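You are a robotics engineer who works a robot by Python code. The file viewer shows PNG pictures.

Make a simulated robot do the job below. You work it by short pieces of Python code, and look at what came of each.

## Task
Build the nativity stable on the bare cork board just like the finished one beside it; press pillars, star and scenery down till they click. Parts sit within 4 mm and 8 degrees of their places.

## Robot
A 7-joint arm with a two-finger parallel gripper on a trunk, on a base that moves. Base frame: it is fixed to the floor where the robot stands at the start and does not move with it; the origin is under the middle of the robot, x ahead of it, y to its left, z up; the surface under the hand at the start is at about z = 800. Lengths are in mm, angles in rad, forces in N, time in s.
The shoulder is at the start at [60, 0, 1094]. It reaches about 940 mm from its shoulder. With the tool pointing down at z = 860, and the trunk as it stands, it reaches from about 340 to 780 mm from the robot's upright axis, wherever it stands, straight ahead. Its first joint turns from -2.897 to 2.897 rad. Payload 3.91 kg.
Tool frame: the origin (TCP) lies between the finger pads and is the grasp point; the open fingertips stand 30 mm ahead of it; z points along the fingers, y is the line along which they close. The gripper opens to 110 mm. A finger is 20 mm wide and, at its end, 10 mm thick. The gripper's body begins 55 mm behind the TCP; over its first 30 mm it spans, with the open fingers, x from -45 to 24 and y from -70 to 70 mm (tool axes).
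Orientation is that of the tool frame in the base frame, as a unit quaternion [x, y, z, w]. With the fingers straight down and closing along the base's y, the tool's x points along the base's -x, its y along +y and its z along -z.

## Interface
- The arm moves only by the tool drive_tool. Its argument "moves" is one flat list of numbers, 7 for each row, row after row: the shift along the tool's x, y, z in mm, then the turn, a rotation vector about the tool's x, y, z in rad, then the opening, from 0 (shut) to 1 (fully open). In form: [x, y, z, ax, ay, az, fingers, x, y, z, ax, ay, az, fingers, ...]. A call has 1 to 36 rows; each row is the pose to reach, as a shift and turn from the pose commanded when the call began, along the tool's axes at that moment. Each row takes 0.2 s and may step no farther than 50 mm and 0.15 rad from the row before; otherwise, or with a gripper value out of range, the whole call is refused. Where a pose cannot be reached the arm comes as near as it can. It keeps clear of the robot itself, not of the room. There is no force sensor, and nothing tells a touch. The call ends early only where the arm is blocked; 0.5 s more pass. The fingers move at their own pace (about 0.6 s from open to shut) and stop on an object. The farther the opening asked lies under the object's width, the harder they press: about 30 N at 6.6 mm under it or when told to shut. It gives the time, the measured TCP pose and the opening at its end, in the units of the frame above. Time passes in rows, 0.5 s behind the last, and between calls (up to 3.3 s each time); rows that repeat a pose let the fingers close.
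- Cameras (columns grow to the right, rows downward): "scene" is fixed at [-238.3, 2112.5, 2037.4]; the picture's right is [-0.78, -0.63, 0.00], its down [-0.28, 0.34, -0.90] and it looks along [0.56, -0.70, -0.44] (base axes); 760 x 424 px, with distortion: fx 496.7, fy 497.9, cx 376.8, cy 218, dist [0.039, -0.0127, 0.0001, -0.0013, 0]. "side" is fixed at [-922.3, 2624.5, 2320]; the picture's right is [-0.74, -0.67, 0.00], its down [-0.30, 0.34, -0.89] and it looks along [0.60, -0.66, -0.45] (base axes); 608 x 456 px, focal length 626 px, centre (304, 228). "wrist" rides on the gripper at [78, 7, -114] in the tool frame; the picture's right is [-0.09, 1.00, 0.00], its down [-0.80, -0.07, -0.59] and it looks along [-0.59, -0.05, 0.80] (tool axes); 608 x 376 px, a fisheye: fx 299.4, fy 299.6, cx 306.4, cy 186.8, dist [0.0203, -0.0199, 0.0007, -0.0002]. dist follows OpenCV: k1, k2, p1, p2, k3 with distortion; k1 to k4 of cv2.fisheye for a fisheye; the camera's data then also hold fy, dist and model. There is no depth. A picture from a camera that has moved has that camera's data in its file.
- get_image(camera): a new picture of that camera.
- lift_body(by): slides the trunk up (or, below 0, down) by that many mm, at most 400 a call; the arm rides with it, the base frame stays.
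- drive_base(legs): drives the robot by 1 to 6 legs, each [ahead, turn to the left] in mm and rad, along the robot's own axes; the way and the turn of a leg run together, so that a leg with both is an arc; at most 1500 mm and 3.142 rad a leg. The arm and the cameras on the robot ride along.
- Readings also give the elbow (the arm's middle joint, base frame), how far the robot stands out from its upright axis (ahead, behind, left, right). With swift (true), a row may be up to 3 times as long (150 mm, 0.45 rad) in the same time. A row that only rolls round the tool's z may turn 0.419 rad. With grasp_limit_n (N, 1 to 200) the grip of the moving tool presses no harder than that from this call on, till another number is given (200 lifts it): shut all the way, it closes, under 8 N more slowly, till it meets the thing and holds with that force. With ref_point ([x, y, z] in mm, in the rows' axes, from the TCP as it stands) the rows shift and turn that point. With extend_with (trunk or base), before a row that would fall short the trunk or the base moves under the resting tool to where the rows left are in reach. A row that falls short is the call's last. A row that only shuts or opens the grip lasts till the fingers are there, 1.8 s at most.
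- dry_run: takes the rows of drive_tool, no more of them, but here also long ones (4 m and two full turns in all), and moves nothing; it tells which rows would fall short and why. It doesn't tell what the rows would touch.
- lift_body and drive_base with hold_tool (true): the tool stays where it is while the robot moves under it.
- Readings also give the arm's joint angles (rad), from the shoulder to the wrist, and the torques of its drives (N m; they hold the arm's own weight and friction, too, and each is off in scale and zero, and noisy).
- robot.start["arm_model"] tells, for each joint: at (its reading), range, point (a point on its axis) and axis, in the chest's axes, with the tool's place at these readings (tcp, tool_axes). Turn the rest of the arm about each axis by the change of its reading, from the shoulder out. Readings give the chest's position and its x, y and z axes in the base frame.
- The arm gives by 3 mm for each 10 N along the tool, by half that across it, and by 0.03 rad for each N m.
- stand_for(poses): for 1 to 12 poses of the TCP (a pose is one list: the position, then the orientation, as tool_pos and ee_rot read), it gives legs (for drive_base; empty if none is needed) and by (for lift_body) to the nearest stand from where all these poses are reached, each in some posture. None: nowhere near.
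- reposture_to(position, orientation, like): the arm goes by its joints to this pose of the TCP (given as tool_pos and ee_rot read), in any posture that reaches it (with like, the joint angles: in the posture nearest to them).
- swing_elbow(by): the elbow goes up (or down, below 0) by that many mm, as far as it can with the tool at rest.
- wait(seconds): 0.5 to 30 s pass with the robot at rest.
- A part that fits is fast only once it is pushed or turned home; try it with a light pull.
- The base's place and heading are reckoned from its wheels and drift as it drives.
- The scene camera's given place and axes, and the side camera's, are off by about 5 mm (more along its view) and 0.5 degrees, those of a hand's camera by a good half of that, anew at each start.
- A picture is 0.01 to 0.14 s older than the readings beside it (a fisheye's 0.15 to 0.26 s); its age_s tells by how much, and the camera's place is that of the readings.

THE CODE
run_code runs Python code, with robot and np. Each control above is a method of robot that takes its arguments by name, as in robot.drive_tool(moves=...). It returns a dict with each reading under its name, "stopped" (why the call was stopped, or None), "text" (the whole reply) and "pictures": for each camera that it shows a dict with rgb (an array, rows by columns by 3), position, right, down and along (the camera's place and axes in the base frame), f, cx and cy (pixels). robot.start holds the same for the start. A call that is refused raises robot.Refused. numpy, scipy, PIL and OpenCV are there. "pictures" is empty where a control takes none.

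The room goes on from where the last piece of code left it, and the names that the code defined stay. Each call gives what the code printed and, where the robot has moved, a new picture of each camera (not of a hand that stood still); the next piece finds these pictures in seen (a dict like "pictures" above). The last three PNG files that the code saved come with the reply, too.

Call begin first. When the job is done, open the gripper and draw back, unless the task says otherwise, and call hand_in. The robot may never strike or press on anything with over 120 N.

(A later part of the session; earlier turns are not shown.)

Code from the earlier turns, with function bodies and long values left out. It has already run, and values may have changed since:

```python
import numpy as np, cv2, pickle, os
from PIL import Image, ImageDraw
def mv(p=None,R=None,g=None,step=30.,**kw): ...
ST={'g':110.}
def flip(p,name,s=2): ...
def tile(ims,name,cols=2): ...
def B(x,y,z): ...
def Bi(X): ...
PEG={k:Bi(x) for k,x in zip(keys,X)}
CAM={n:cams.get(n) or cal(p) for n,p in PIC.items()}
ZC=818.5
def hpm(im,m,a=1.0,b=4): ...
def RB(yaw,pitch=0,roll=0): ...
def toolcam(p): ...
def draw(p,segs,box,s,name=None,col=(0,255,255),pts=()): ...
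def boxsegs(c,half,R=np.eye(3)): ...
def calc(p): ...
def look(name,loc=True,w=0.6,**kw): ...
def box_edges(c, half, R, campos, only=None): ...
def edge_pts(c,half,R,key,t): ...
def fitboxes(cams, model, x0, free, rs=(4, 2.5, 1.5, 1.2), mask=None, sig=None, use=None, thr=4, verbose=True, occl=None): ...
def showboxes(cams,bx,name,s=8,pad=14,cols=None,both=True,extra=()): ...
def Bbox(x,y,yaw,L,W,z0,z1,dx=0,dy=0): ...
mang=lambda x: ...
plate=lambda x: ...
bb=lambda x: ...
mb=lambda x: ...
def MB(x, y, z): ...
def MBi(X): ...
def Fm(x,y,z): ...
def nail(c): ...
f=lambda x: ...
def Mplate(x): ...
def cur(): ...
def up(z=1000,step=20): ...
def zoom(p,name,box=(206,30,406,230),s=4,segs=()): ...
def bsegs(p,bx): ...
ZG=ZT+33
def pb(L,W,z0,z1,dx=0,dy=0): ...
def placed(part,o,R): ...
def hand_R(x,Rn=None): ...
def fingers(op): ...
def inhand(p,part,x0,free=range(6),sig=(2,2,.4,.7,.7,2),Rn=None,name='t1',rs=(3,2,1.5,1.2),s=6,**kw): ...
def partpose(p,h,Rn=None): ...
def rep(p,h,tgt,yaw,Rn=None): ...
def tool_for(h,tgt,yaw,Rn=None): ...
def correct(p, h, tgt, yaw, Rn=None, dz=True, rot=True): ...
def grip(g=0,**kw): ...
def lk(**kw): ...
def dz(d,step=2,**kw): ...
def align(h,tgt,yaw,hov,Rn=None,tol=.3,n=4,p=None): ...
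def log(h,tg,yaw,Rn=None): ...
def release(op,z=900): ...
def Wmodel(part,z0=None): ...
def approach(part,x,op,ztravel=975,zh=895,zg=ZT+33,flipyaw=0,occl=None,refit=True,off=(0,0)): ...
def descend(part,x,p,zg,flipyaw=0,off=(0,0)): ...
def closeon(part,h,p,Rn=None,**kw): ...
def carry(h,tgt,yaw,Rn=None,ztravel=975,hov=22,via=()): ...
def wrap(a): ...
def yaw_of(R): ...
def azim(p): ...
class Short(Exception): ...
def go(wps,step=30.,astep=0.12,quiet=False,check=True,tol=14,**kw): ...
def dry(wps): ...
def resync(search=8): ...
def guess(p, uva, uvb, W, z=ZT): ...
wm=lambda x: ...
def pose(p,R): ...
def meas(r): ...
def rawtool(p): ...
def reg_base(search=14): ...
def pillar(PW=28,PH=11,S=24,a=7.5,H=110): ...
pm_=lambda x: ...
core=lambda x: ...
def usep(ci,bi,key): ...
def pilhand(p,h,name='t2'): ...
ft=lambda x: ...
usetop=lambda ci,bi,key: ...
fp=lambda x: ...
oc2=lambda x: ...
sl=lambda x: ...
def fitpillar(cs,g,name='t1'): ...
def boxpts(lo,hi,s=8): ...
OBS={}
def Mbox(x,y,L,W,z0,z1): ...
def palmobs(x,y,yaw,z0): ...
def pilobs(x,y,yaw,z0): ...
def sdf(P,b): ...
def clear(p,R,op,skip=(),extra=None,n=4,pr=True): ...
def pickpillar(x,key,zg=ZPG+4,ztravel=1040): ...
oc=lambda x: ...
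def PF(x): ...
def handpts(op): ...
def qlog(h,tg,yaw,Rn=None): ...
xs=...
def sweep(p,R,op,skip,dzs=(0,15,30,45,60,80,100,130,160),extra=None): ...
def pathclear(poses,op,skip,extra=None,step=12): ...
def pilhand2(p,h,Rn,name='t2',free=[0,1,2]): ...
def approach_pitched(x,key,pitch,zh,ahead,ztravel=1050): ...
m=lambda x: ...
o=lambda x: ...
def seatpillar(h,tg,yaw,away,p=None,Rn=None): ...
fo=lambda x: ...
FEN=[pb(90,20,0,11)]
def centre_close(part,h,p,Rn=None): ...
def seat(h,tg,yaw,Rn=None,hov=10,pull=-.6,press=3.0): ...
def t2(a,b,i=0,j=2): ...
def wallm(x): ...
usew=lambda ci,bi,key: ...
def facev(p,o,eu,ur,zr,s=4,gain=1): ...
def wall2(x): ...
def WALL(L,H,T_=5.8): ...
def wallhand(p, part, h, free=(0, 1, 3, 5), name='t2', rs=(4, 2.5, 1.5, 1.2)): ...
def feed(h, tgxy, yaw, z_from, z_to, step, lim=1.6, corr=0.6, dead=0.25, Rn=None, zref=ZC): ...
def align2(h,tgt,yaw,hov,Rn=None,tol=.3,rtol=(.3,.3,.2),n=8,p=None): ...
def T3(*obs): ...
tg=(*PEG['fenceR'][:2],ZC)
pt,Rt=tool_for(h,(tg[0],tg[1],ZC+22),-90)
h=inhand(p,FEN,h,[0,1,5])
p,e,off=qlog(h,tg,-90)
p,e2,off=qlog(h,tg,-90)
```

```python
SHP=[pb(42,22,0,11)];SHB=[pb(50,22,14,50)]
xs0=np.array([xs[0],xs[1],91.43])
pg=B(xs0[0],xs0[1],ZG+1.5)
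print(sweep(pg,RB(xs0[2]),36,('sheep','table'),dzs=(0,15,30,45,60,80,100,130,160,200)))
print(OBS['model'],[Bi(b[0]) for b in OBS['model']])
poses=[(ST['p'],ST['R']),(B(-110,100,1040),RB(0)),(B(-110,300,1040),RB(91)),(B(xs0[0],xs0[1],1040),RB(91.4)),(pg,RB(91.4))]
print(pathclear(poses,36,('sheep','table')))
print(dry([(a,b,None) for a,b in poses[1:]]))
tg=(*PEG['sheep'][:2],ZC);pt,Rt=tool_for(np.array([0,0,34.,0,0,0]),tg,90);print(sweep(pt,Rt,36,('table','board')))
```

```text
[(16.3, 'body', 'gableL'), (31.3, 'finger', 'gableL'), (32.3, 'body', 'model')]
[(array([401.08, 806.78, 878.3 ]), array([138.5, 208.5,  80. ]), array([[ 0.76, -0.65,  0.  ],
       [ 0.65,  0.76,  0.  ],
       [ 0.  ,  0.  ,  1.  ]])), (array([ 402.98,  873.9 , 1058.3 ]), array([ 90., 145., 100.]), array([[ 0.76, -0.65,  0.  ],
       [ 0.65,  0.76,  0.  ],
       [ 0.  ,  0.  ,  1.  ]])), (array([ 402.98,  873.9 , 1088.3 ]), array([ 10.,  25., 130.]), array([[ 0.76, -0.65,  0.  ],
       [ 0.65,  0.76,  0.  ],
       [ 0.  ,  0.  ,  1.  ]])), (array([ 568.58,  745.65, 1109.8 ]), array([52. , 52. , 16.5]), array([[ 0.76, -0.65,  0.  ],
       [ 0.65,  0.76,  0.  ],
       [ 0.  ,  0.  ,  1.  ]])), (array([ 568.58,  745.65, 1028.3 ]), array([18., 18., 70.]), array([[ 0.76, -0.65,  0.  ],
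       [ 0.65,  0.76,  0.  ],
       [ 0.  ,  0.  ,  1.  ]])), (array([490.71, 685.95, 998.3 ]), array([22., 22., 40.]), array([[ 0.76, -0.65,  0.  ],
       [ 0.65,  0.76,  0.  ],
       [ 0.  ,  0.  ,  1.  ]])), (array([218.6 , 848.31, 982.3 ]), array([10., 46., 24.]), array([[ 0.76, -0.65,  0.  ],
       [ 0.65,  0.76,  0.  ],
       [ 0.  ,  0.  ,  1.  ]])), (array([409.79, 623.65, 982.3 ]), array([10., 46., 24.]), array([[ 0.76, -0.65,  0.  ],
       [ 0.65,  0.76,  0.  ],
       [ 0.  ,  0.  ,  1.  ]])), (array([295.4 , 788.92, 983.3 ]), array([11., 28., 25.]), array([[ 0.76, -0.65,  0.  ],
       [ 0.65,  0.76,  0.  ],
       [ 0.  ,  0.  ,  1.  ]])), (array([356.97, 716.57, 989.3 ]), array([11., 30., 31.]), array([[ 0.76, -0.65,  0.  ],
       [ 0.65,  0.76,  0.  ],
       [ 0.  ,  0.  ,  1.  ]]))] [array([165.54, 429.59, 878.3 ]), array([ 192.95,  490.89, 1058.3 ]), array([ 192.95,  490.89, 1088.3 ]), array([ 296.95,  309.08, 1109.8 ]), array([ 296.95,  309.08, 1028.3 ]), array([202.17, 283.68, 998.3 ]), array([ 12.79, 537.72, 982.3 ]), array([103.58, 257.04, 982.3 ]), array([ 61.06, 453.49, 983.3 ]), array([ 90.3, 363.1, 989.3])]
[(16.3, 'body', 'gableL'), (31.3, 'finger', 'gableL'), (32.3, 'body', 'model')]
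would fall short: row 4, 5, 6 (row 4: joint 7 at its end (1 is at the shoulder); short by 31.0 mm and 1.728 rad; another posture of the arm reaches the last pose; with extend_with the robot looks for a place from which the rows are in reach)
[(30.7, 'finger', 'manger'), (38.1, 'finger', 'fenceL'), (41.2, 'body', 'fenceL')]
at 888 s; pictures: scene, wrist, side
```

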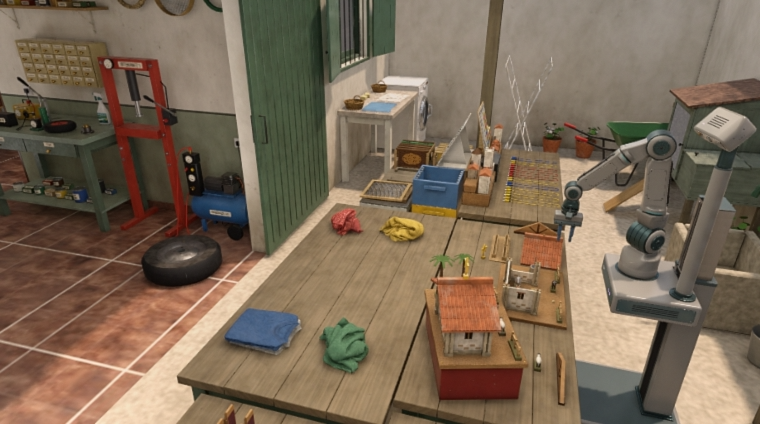

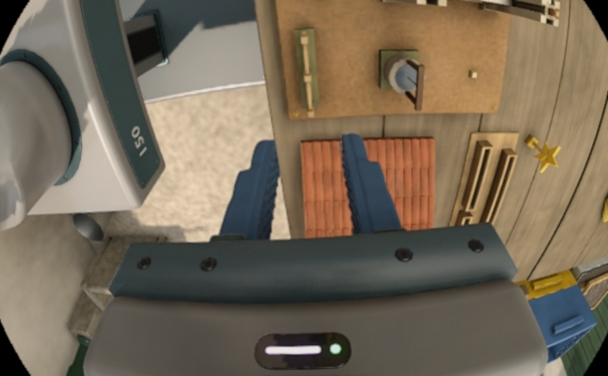

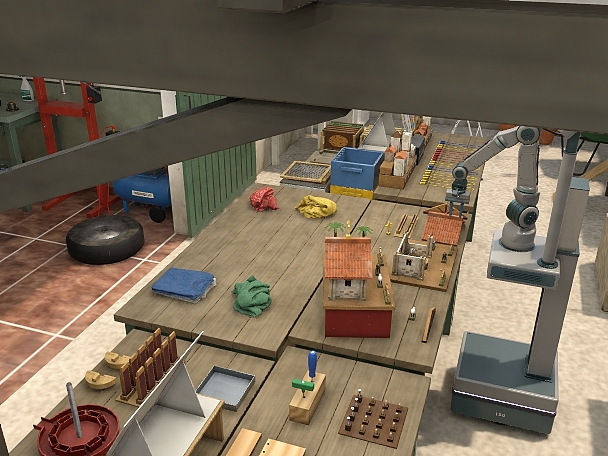

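```python
mv(B(-110,100,1040),RB(0),quiet=True);p=lk();print(p.get('nloc'),p['pt']-p['cmd_p'])
s=dry([(a,b,None) for a,b in poses[2:]]);print(s)
print(dry([(np.array([pt[0],pt[1],1040]),Rt,None),(pt,None,None)]))
flip(p,'t2')
```

```text
202 [-1.4  -1.57  1.86]
every row is in reach
every row is in reach
at 892 s; pictures: scene, wrist, side, t2.png
```

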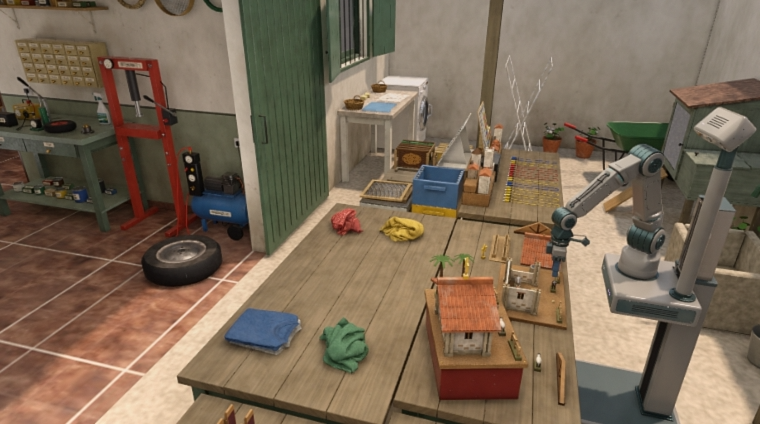

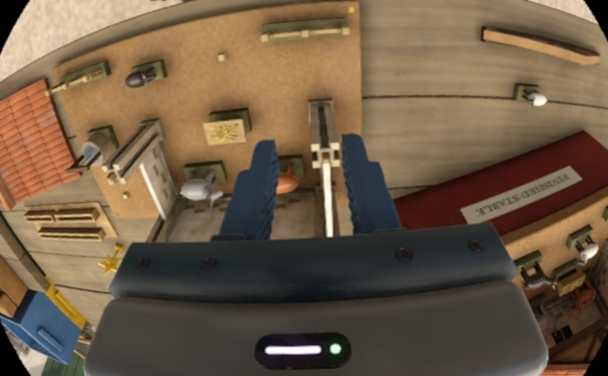

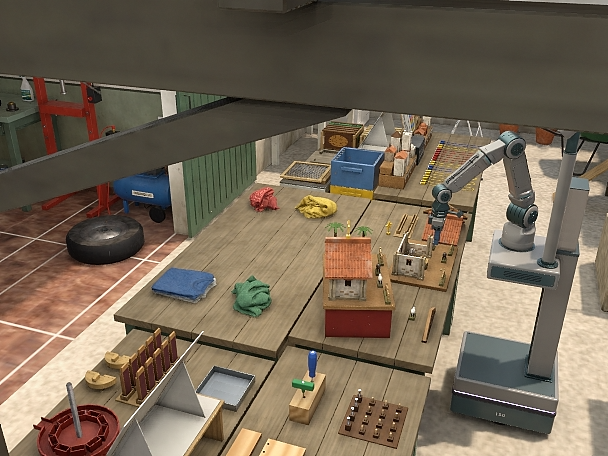

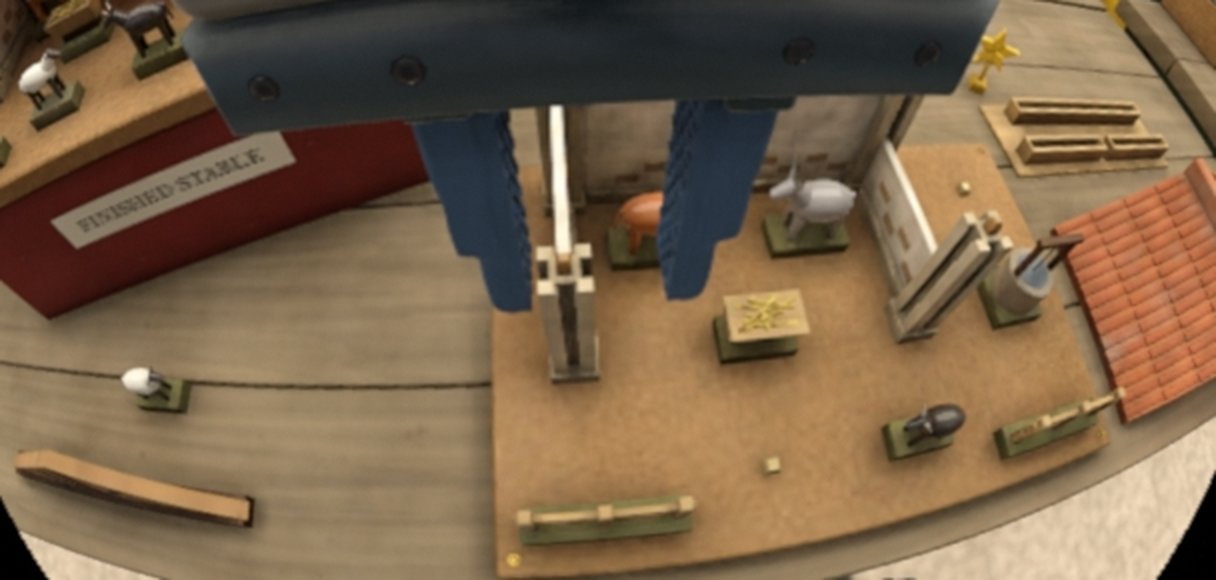

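```python
mv(B(-110,300,1040),RB(91),quiet=True);pA=look('gl1')
x,p=approach(SHP,xs0,36,ztravel=1040,zh=925,occl=SHB);print(x);CAM['gl2']=p;flip(p,'t2')
```

```text
locate: too few 0
locate: too few 0
fit [-78.46 406.84  91.43] n 3 med 0.00 inl 1.00
nloc 0 offset [-0.49 -0.04 -1.09]
[-78.46 406.84  91.43]
at 899 s; pictures: scene, wrist, side, t1.png, t2.png
```

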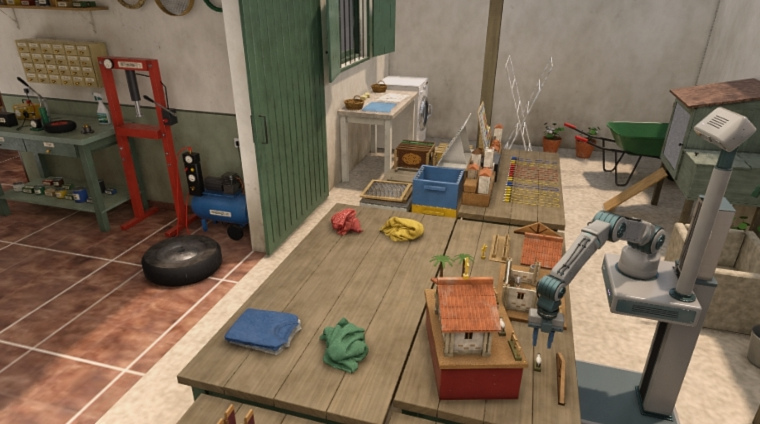

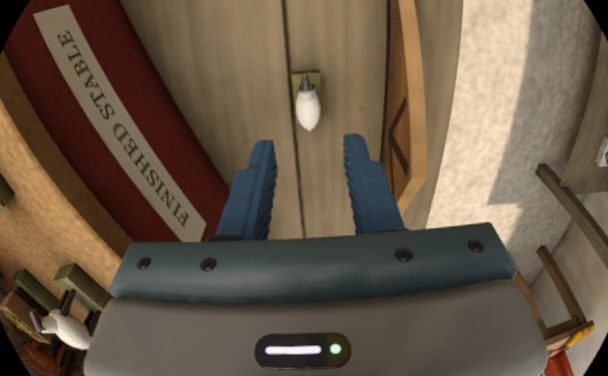

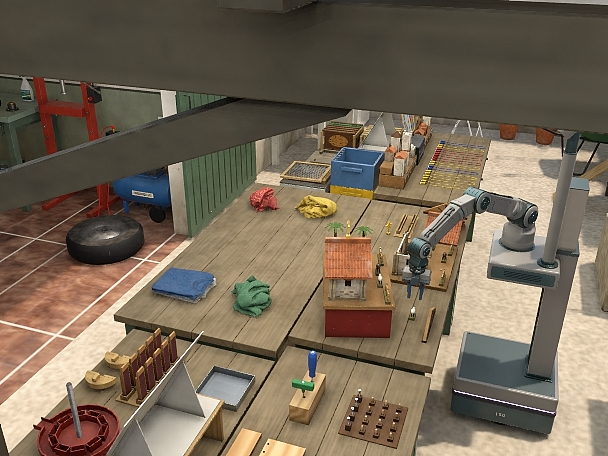

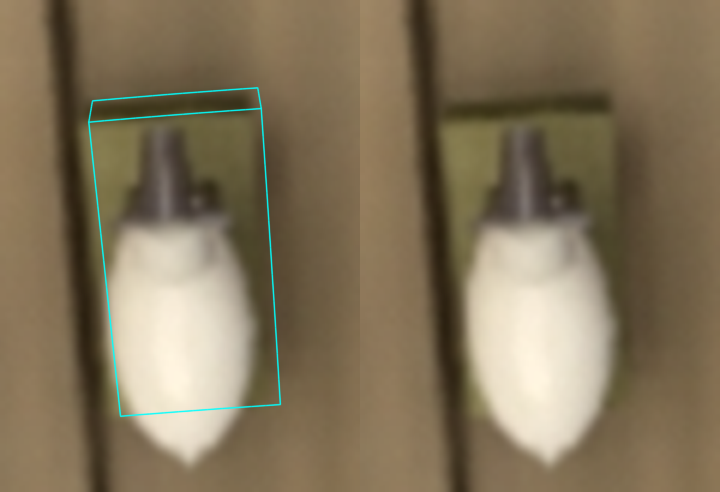

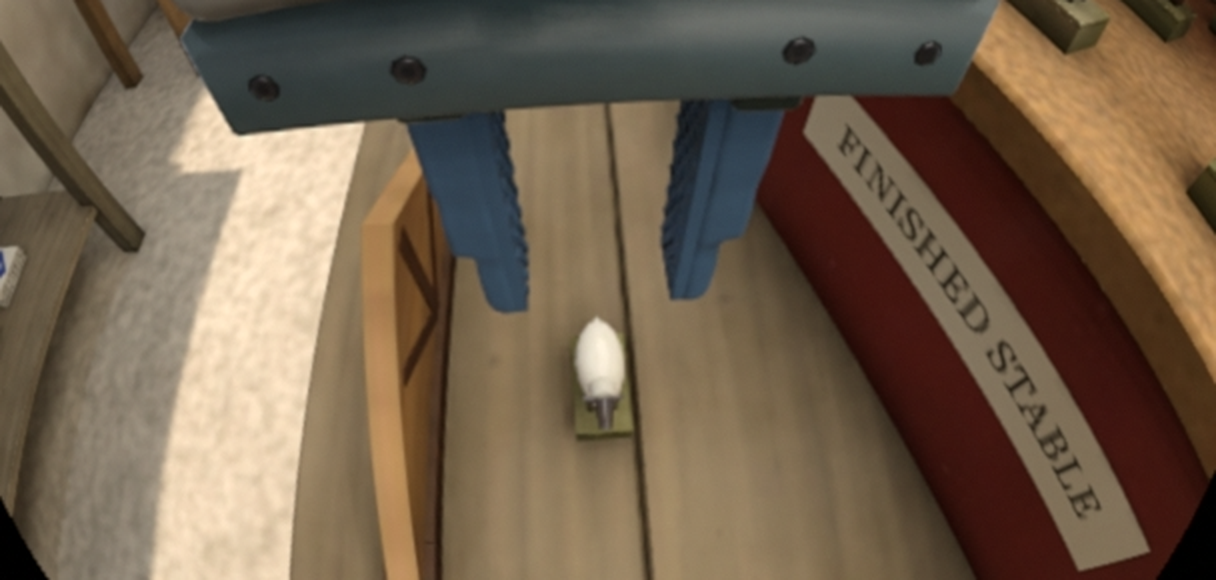

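```python
SHB=[pb(34,16,24,42,dx=3)]
x=fitboxes([p],Wmodel(SHP),x,[0,1,2],rs=(4,2.5,1.5),occl=lambda x:Wmodel(SHB)(x),sig=[3,3,3]);print(x)
h,p=descend(SHP,x,p,ZG+1.5);print('z',p['pt'][2])
hh=inhand(p,SHP,h,[0,1,2,5],sig=(2,2,1,.7,.7,2),rs=(4,2.5,1.5,1.2));print(hh);CAM['gl3']=p
```

```text
fit [-77.45 407.15  92.9 ] n 92 med 0.23 inl 0.79
[-77.45 407.15  92.9 ]
locate: too few 0
pred h [ 1.1  -0.62 36.5   0.    0.    0.  ] nloc 0
z 837.0053878373617
fit [ 1.04 -0.08 36.8   0.    0.    1.08] n 152 med 0.14 inl 0.89
[ 1.04 -0.08 36.8   0.    0.    1.08]
at 902 s; pictures: scene, wrist, side, t1.png
```

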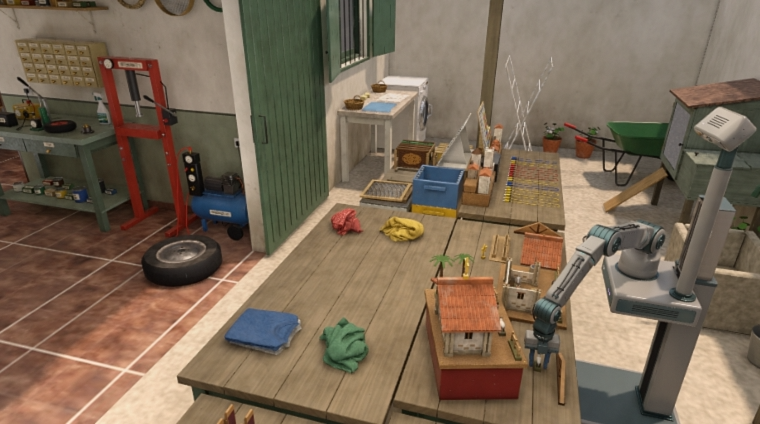

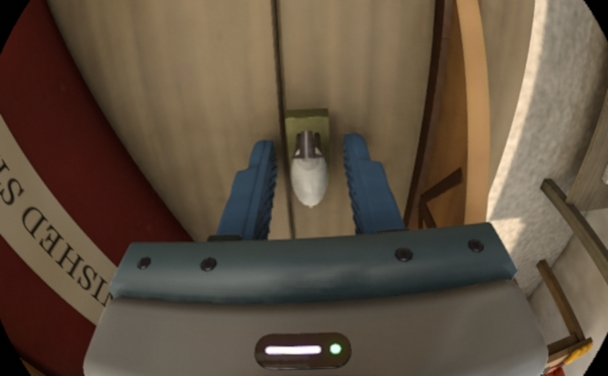

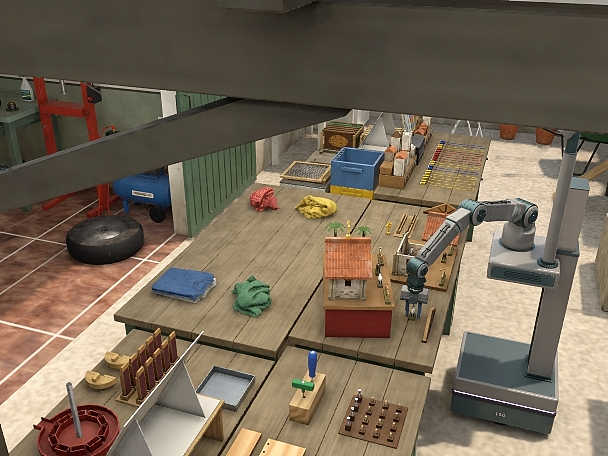

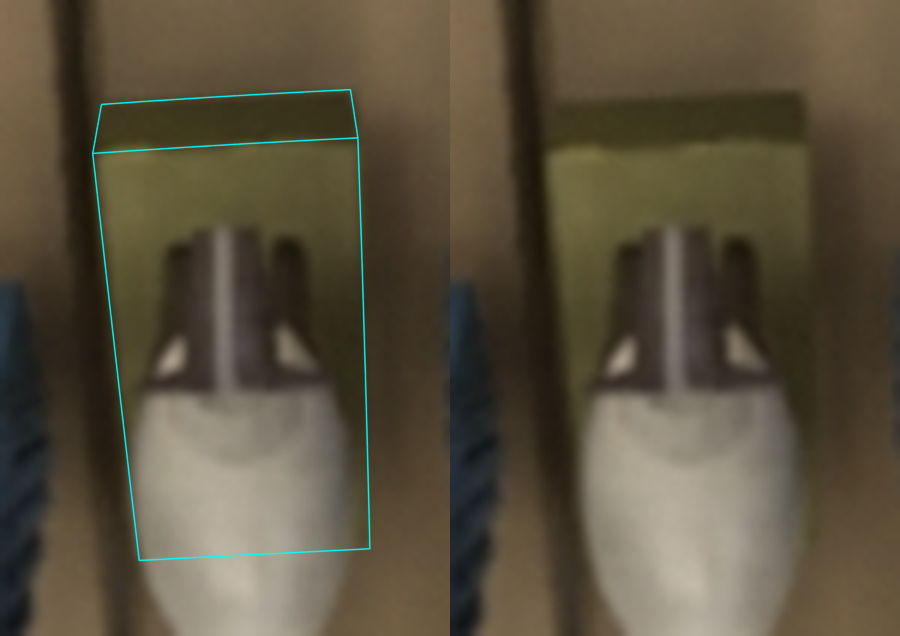

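```python
print(inhand(p,SHP,hh,[0,1,2,5],sig=(3,3,5,.7,.7,2),name=None))
dz(-2,1);p=lk();print(p['pt'][2],p['cmd_p'][2])
h=hh.copy();h[2]=34.1;h[0]+=0
print(inhand(p,SHP,h,[0,1,2,5],sig=(3,3,5,.7,.7,2),name=None))
h=closeon(SHP,h,p);OBS.pop('sheep')
go([up(ST['p'][2]+16,4),up(1000,20)],quiet=True);p=lk();print(p['opening'])
h=inhand(p,SHP,h,[0,1,5]);print(h)
pt,Rt=tool_for(h,(tg[0],tg[1],ZC+22),90)
go([up(1040,20),(B(-120,280,1040),RB(90),None),(np.array([pt[0],pt[1],1040]),Rt,None),(pt,None,None,20)],quiet=True);p=lk()
h=inhand(p,SHP,h,[0,1,5]);print(h,p.get('nloc'));print(inhand(p,SHP,h,[0,1,2,5],sig=(3,3,5,.7,.7,2),name=None))
p=align(h,tg,90,10.5,p=p)
```

```text
fit [ 1.03 -0.09 36.83  0.    0.    1.1 ] n 151 med 0.13 inl 0.88
[ 1.03 -0.09 36.83  0.    0.    1.1 ]
locate: too few 0
834.1285505508791 833.0
fit [ 0.83 -0.67 33.85  0.    0.    1.36] n 161 med 0.13 inl 0.90
[ 0.83 -0.67 33.85  0.    0.    1.36]
fit [ 0.72 -0.68 34.1   0.    0.    1.36] n 160 med 0.13 inl 0.91
opening 21.1
locate: too few 0
21.1
fit [ 0.55  0.11 34.1   0.    0.   -0.45] n 100 med 0.12 inl 0.96
[ 0.55  0.11 34.1   0.    0.   -0.45]
fit [ 0.59  0.2  34.1   0.    0.   -0.65] n 106 med 0.10 inl 0.99
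[ 0.59  0.2  34.1   0.    0.   -0.65] 95
fit [ 0.33  0.13 34.72  0.    0.   -0.61] n 105 med 0.10 inl 1.00
[ 0.33  0.13 34.72  0.    0.   -0.61]
part err [-0.35 -0.11 10.3 ] rot [-0.19  0.06  0.16] | tool true-cmd [-0.21 -1.4   2.11]
part err [ 0.64  0.22 10.2 ] rot [-0.14  0.06  0.15] | tool true-cmd [ 0.47 -1.1   1.8 ]
part err [ 0.28 -0.33  9.76] rot [ 0.22 -0.22 -0.14] | tool true-cmd [ 0.62 -1.55  1.06]
part err [-0.69 -0.43 10.6 ] rot [ 0.24 -0.22 -0.15] | tool true-cmd [-0.2  -2.13  1.16]
at 918 s; pictures: scene, wrist, side, t1.png
```

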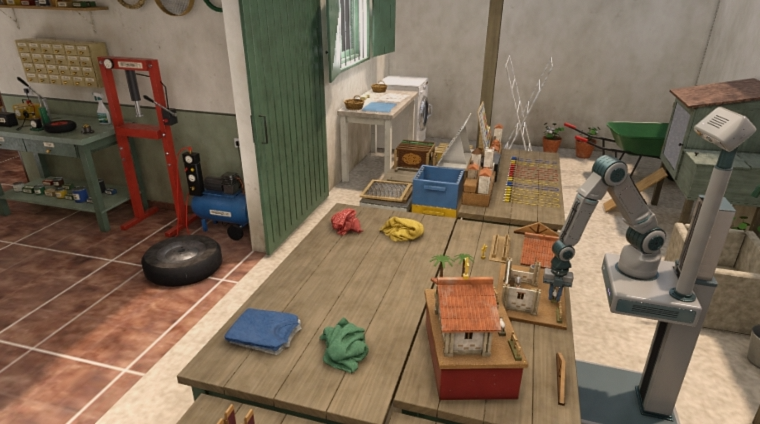

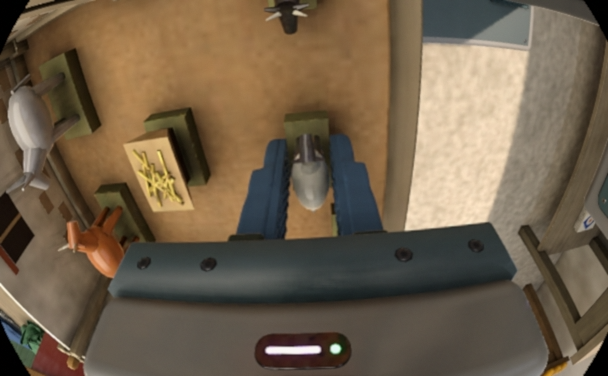

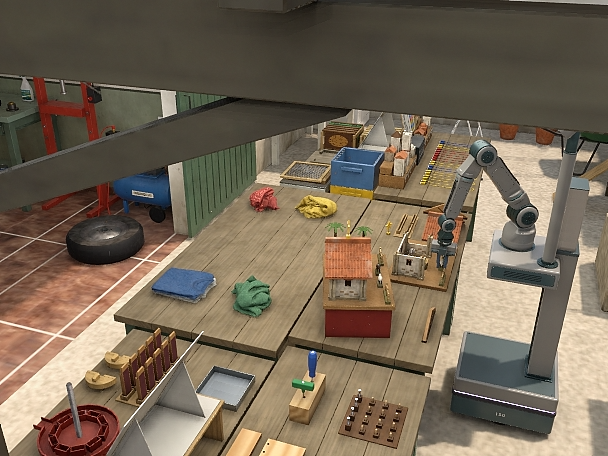

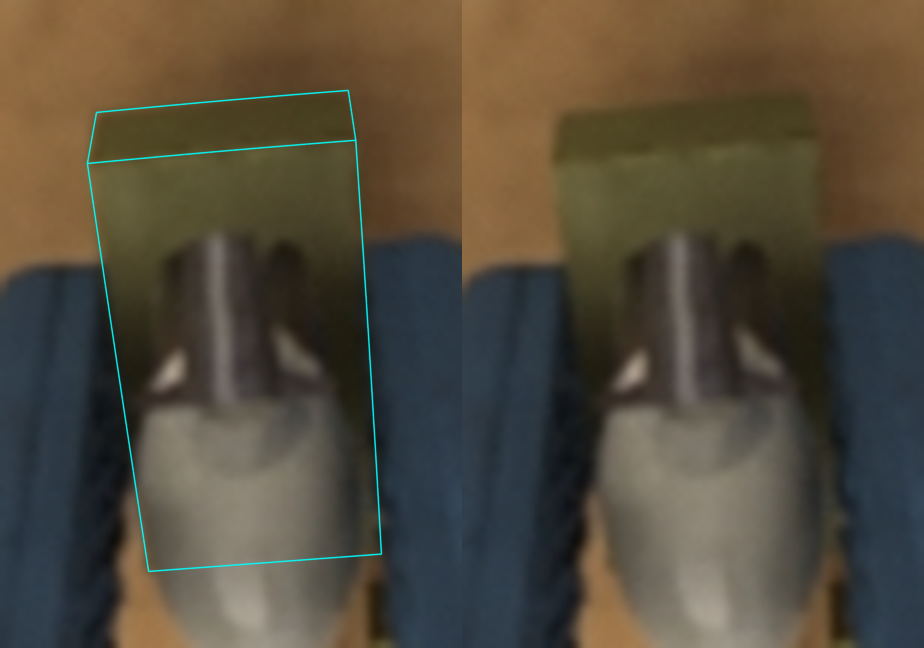

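```python
p=align2(h,tg,90,10.3,rtol=(.6,.6,.8),tol=.4,p=p)
ok=seat(h,tg,90,hov=10);print(ok)
```

```text
part err [-0.69 -0.43 10.6 ] rot [ 0.24 -0.22 -0.15] | tool true-cmd [-0.2  -2.13  1.16]
part err [-0.93  0.67 10.45] rot [ 0.19 -0.17 -0.15] | tool true-cmd [-1.1  -1.43  1.31]
part err [ 0.39  0.13 10.15] rot [ 0.21 -0.19 -0.15] | tool true-cmd [-0.72 -1.32  1.16]
part err [ 0.43  0.14 10.13] rot [ 0.2  -0.21 -0.16] | tool true-cmd [-0.42 -1.21  1.04]
part err [ 0.41  0.13 10.17] rot [ 0.18 -0.19 -0.15] | tool true-cmd [-0.13 -1.1   0.96]
part err [-0.57  0.   11.13] rot [ 0.18 -0.19 -0.16] | tool true-cmd [-0.82 -1.14  1.82]
part err [ 0.24 -0.17 10.71] rot [ 0.2  -0.16 -0.15] | tool true-cmd [-0.39 -1.32  1.99]
  e [ 0.1  -0.47  5.46] off 1.94 n 77 J2 -23.46
  e [-0.23 -0.23  3.98] off 1.65 n 79 J2 -24.63
  e [-0.28 -0.25  2.92] off 1.79 n 80 J2 -24.09
  e [-0.52 -0.52  1.43] off 1.10 n 75 J2 -26.16
  e [-0.52 -0.52  1.47] off 1.93 n 76 J2 -25.29
  e [-0.5  -0.51  1.39] off 2.66 n 78 J2 -24.29
  e [-0.49 -0.53  1.43] off 3.50 n 77 J2 -22.61
free offset 1.79, pull at the seat -0.70
  e [-0.46 -0.52  1.4 ] off 4.77 n 77 J2 -20.7
  e [-0.44 -0.49  1.39] off 2.78 n 77 J2 -22.77
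held
True
at 933 s; pictures: scene, wrist, side
```

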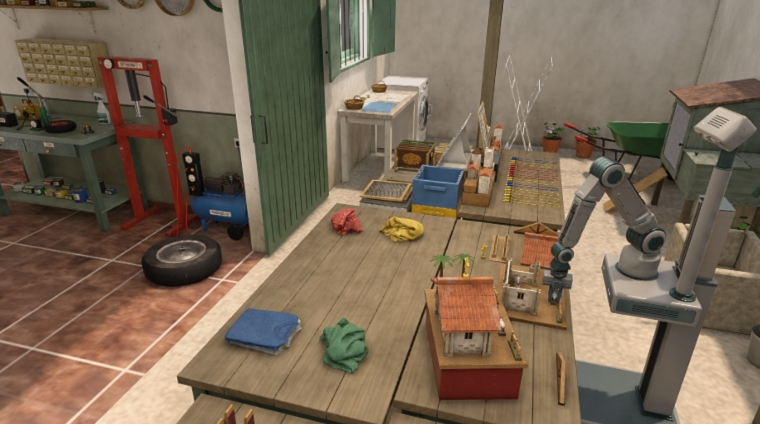

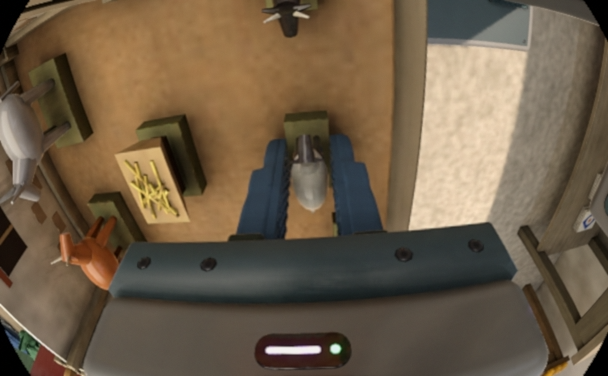

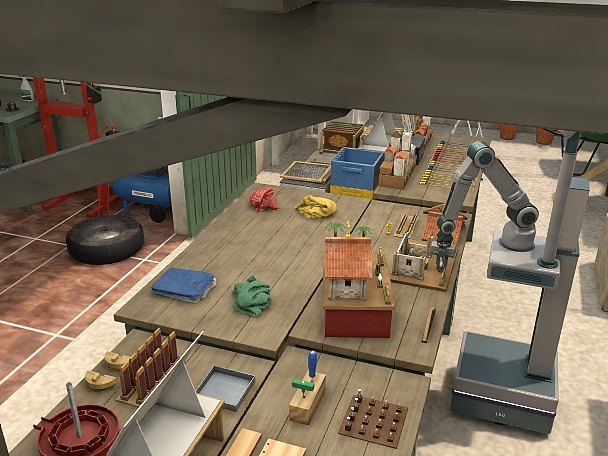

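```python
dz(1.4,1);qlog(h,tg,90);dz(.6,1);p,e,off=qlog(h,tg,90)
dz(-2.0,1);p,e2,off=qlog(h,tg,90)
if e[2]<1.65:
    dz(.7,1);release(36,960);OBS['sheep']=[Bbox(tg[0],tg[1],90,56,22,ZC,ZC+50)];print('released')
    p=lk();x=fitboxes([p],lambda x:[Bbox(x[0],x[1],x[2],42,22,ZC+x[3],ZC+11+x[3])],np.array([tg[0],tg[1],90,0]),[0,1,2,3],occl=lambda x:Wmodel(SHB,ZC)(x),sig=[3,3,3,3]);print(x)
```

```text
e [-0.43 -0.5   1.4 ] off 1.39 n 78 J2 -25.29
  e [-0.42 -0.5   1.43] off 0.82 n 77 J2 -26.66
  e [-0.43 -0.52  1.41] off 2.81 n 75 J2 -23.56
released
fit [-135.87    7.6    86.1   -11.81] n 74 med 0.20 inl 0.77
[-135.87    7.6    86.1   -11.81]
at 940 s; pictures: scene, wrist, side
```

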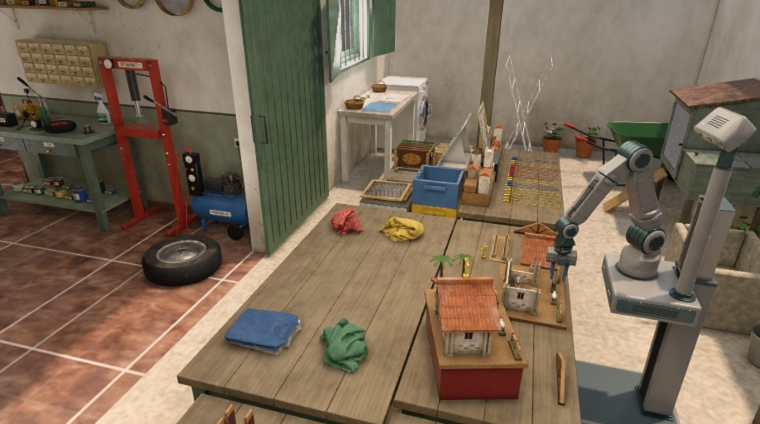

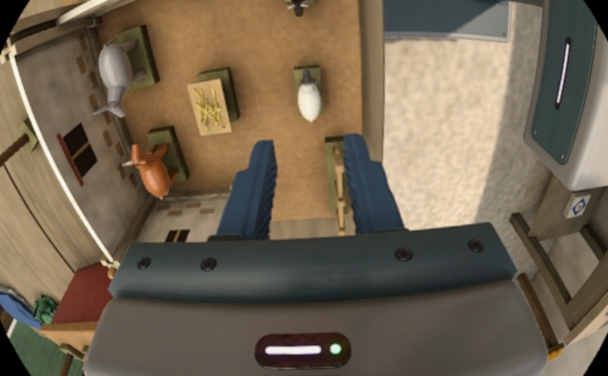

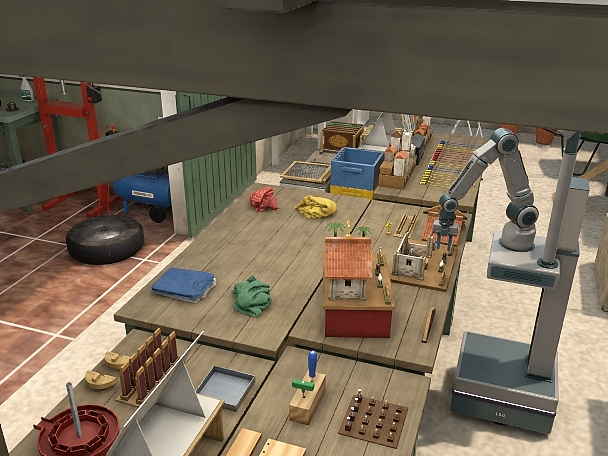

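```python
go([up(1020,20)],quiet=True)
mv(B(-110,0,1020),RB(0),quiet=True)
for n,pos,R in [('v1',B(-105,0,1000),RB(0,-5)),('v2',B(-130,-60,990),RB(60,25))]:
    print(pathclear([(ST['p'],ST['R']),(pos,R)],36,()),dry([(pos,R,None)]))
    mv(pos,R,quiet=True);p=look(n);flip(p,'t_'+n)
m=lambda x:[Bbox(x[0],x[1],x[2],42,22,ZC+x[3],ZC+11+x[3])]
x=fitboxes([CAM['v1'],CAM['v2']],m,np.array([tg[0],tg[1],90,0]),[0,1,2,3],rs=(2,1.5,1.2),occl=lambda x:Wmodel(SHB,ZC)(x),sig=[3,3,3,3]);print(x)
showboxes([CAM['v1'],CAM['v2']],m(x),'t1',8)
```

```text
[(84.4, 'finger', 'PFL'), (84.4, 'finger', 'PFR'), (93.8, 'finger', 'goat')] every row is in reach
locate n 228 inl 223 med px 0.10 corr [ 0.02 -1.27  0.52  0.02 -0.03  0.16]
[(51.0, 'finger', 'PFR'), (78.1, 'finger', 'goat'), (84.4, 'finger', 'PFL')] every row is in reach
locate n 179 inl 178 med px 0.08 corr [ 0.85 -1.05  0.59 -0.22 -0.02  0.05]
fit [-135.98    6.05   89.87   -4.77] n 128 med 0.13 inl 0.88
[-135.98    6.05   89.87   -4.77]
at 948 s; pictures: scene, wrist, side, t_v1.png, t_v2.png, t1.png
```

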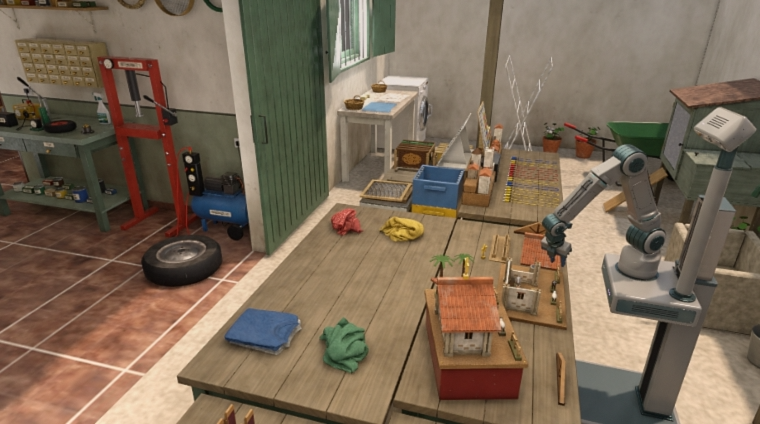

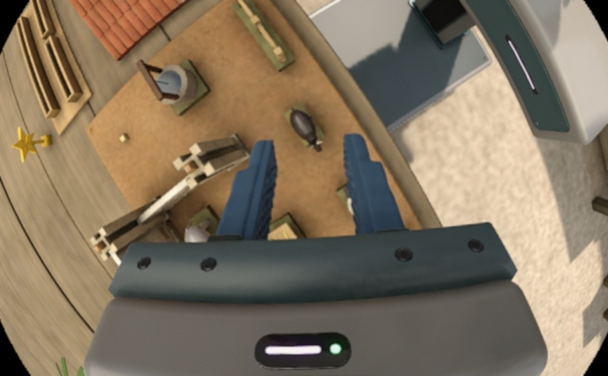

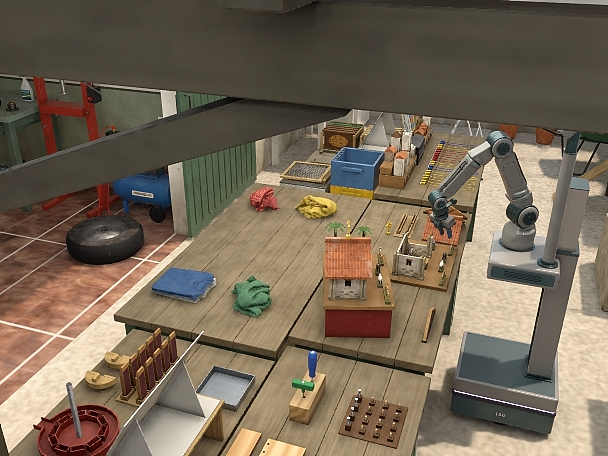

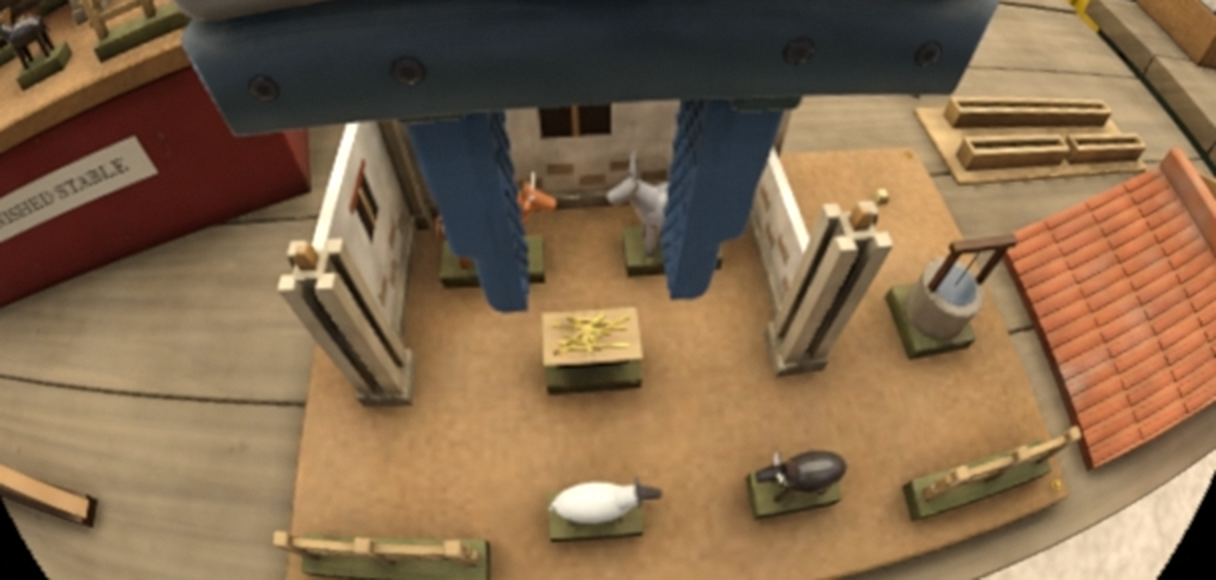

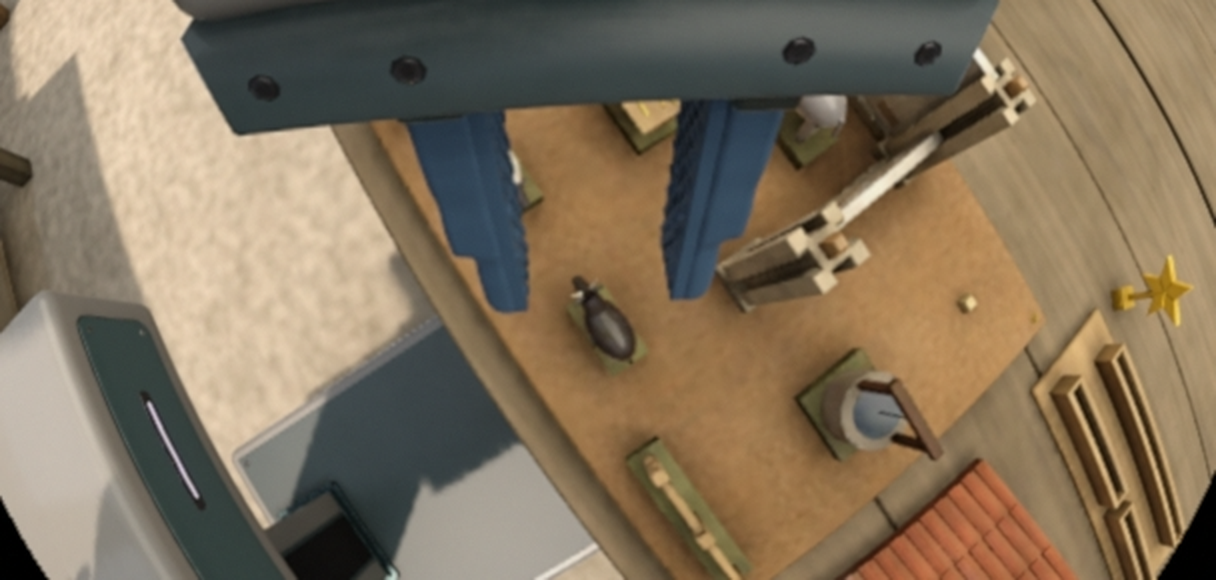

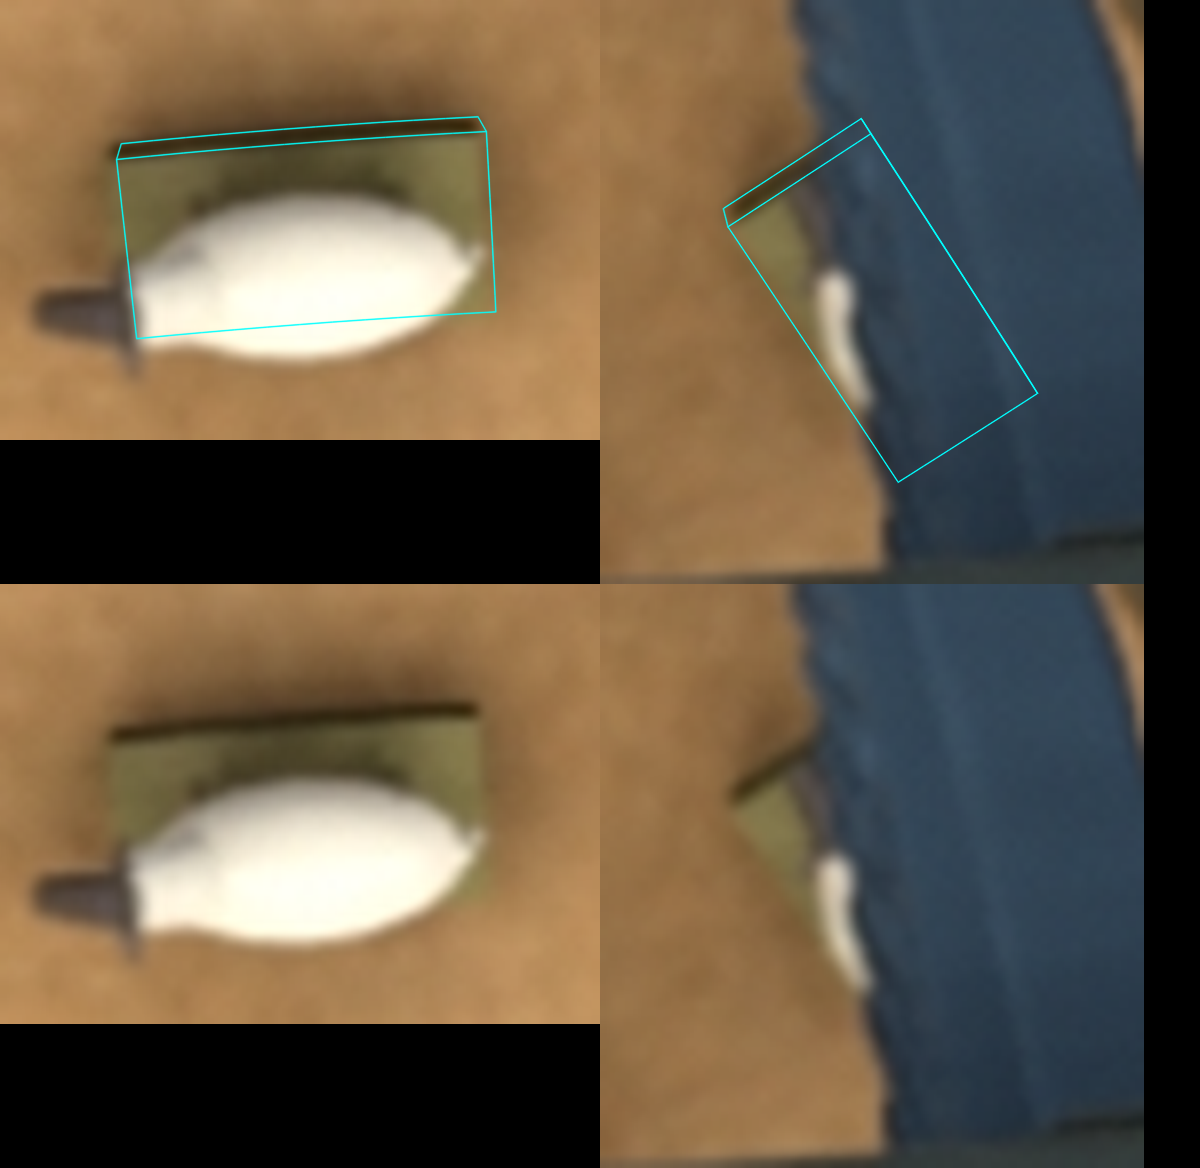

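```python
mv(B(-130,-20,1040),RB(60),quiet=True)
seq=[('ga1',B(-130,270,990),RB(90),60),('ga2',B(-140,400,950),RB(90),None),('ga3',B(-170,430,940),RB(0,15),None),('ga4',B(-170,430,960),RB(-20,0),None)]
cur=(ST['p'],ST['R'])
for n,pos,R,g in seq:
    print(pathclear([cur,(pos,R)],60,()));cur=(pos,R)
print(dry([(a[1],a[2],None) for a in seq]))
```

```text
[(52.9, 'finger', 'PFL'), (70.0, 'finger', 'wallL'), (90.5, 'finger', 'gableL')]
[(45.4, 'finger', 'gableL'), (103.4, 'body', 'model'), (113.2, 'finger', 'model')]
[(33.1, 'finger', 'gableL'), (97.3, 'body', 'model'), (107.9, 'finger', 'table')]
[(33.7, 'finger', 'gableL'), (107.9, 'finger', 'table'), (110.3, 'body', 'model')]
every row is in reach
at 949 s; pictures: scene, wrist, side
```

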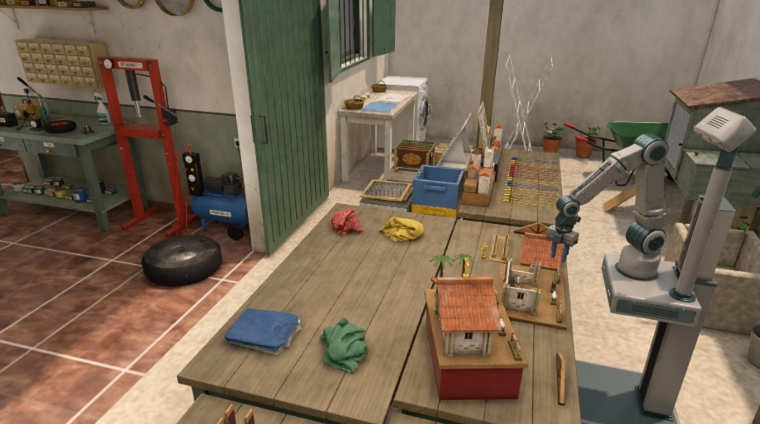

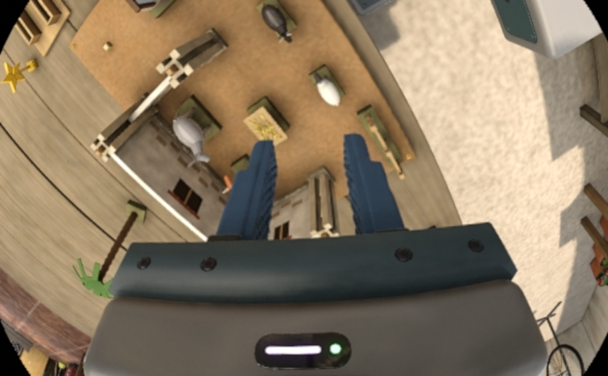

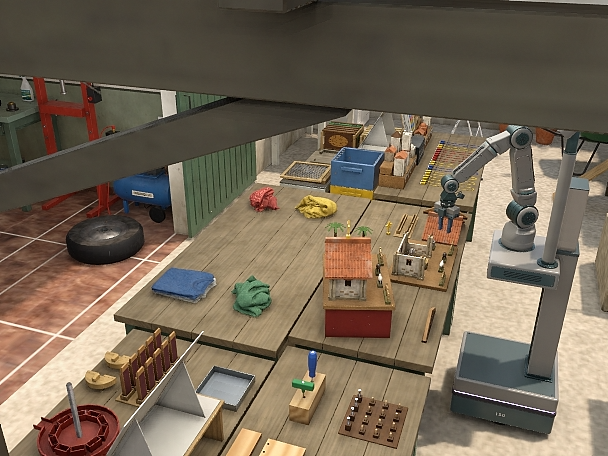

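```python
seq=[('ga0',B(-130,290,1010),RB(0),60),('ga3',B(-170,430,945),RB(0,15),None),('ga5',B(-110,430,990),RB(0,-10),None),('ga2',B(-140,400,950),RB(90),None)]
for n,pos,R,g in seq:
    mv(pos,R,g,quiet=True);p=look(n);flip(p,'t_'+n)
tile([np.array(Image.open('t_%s.png'%s[0])) for s in seq],'t1',1)
```

```text
locate n 54 inl 52 med px 0.10 corr [-1.4  -1.07  0.73  0.04  0.13  0.01]
locate: too few 0
locate: too few 0
locate: too few 0
at 961 s; pictures: scene, wrist, side, t_ga3.png, t_ga5.png, t_ga2.png
```

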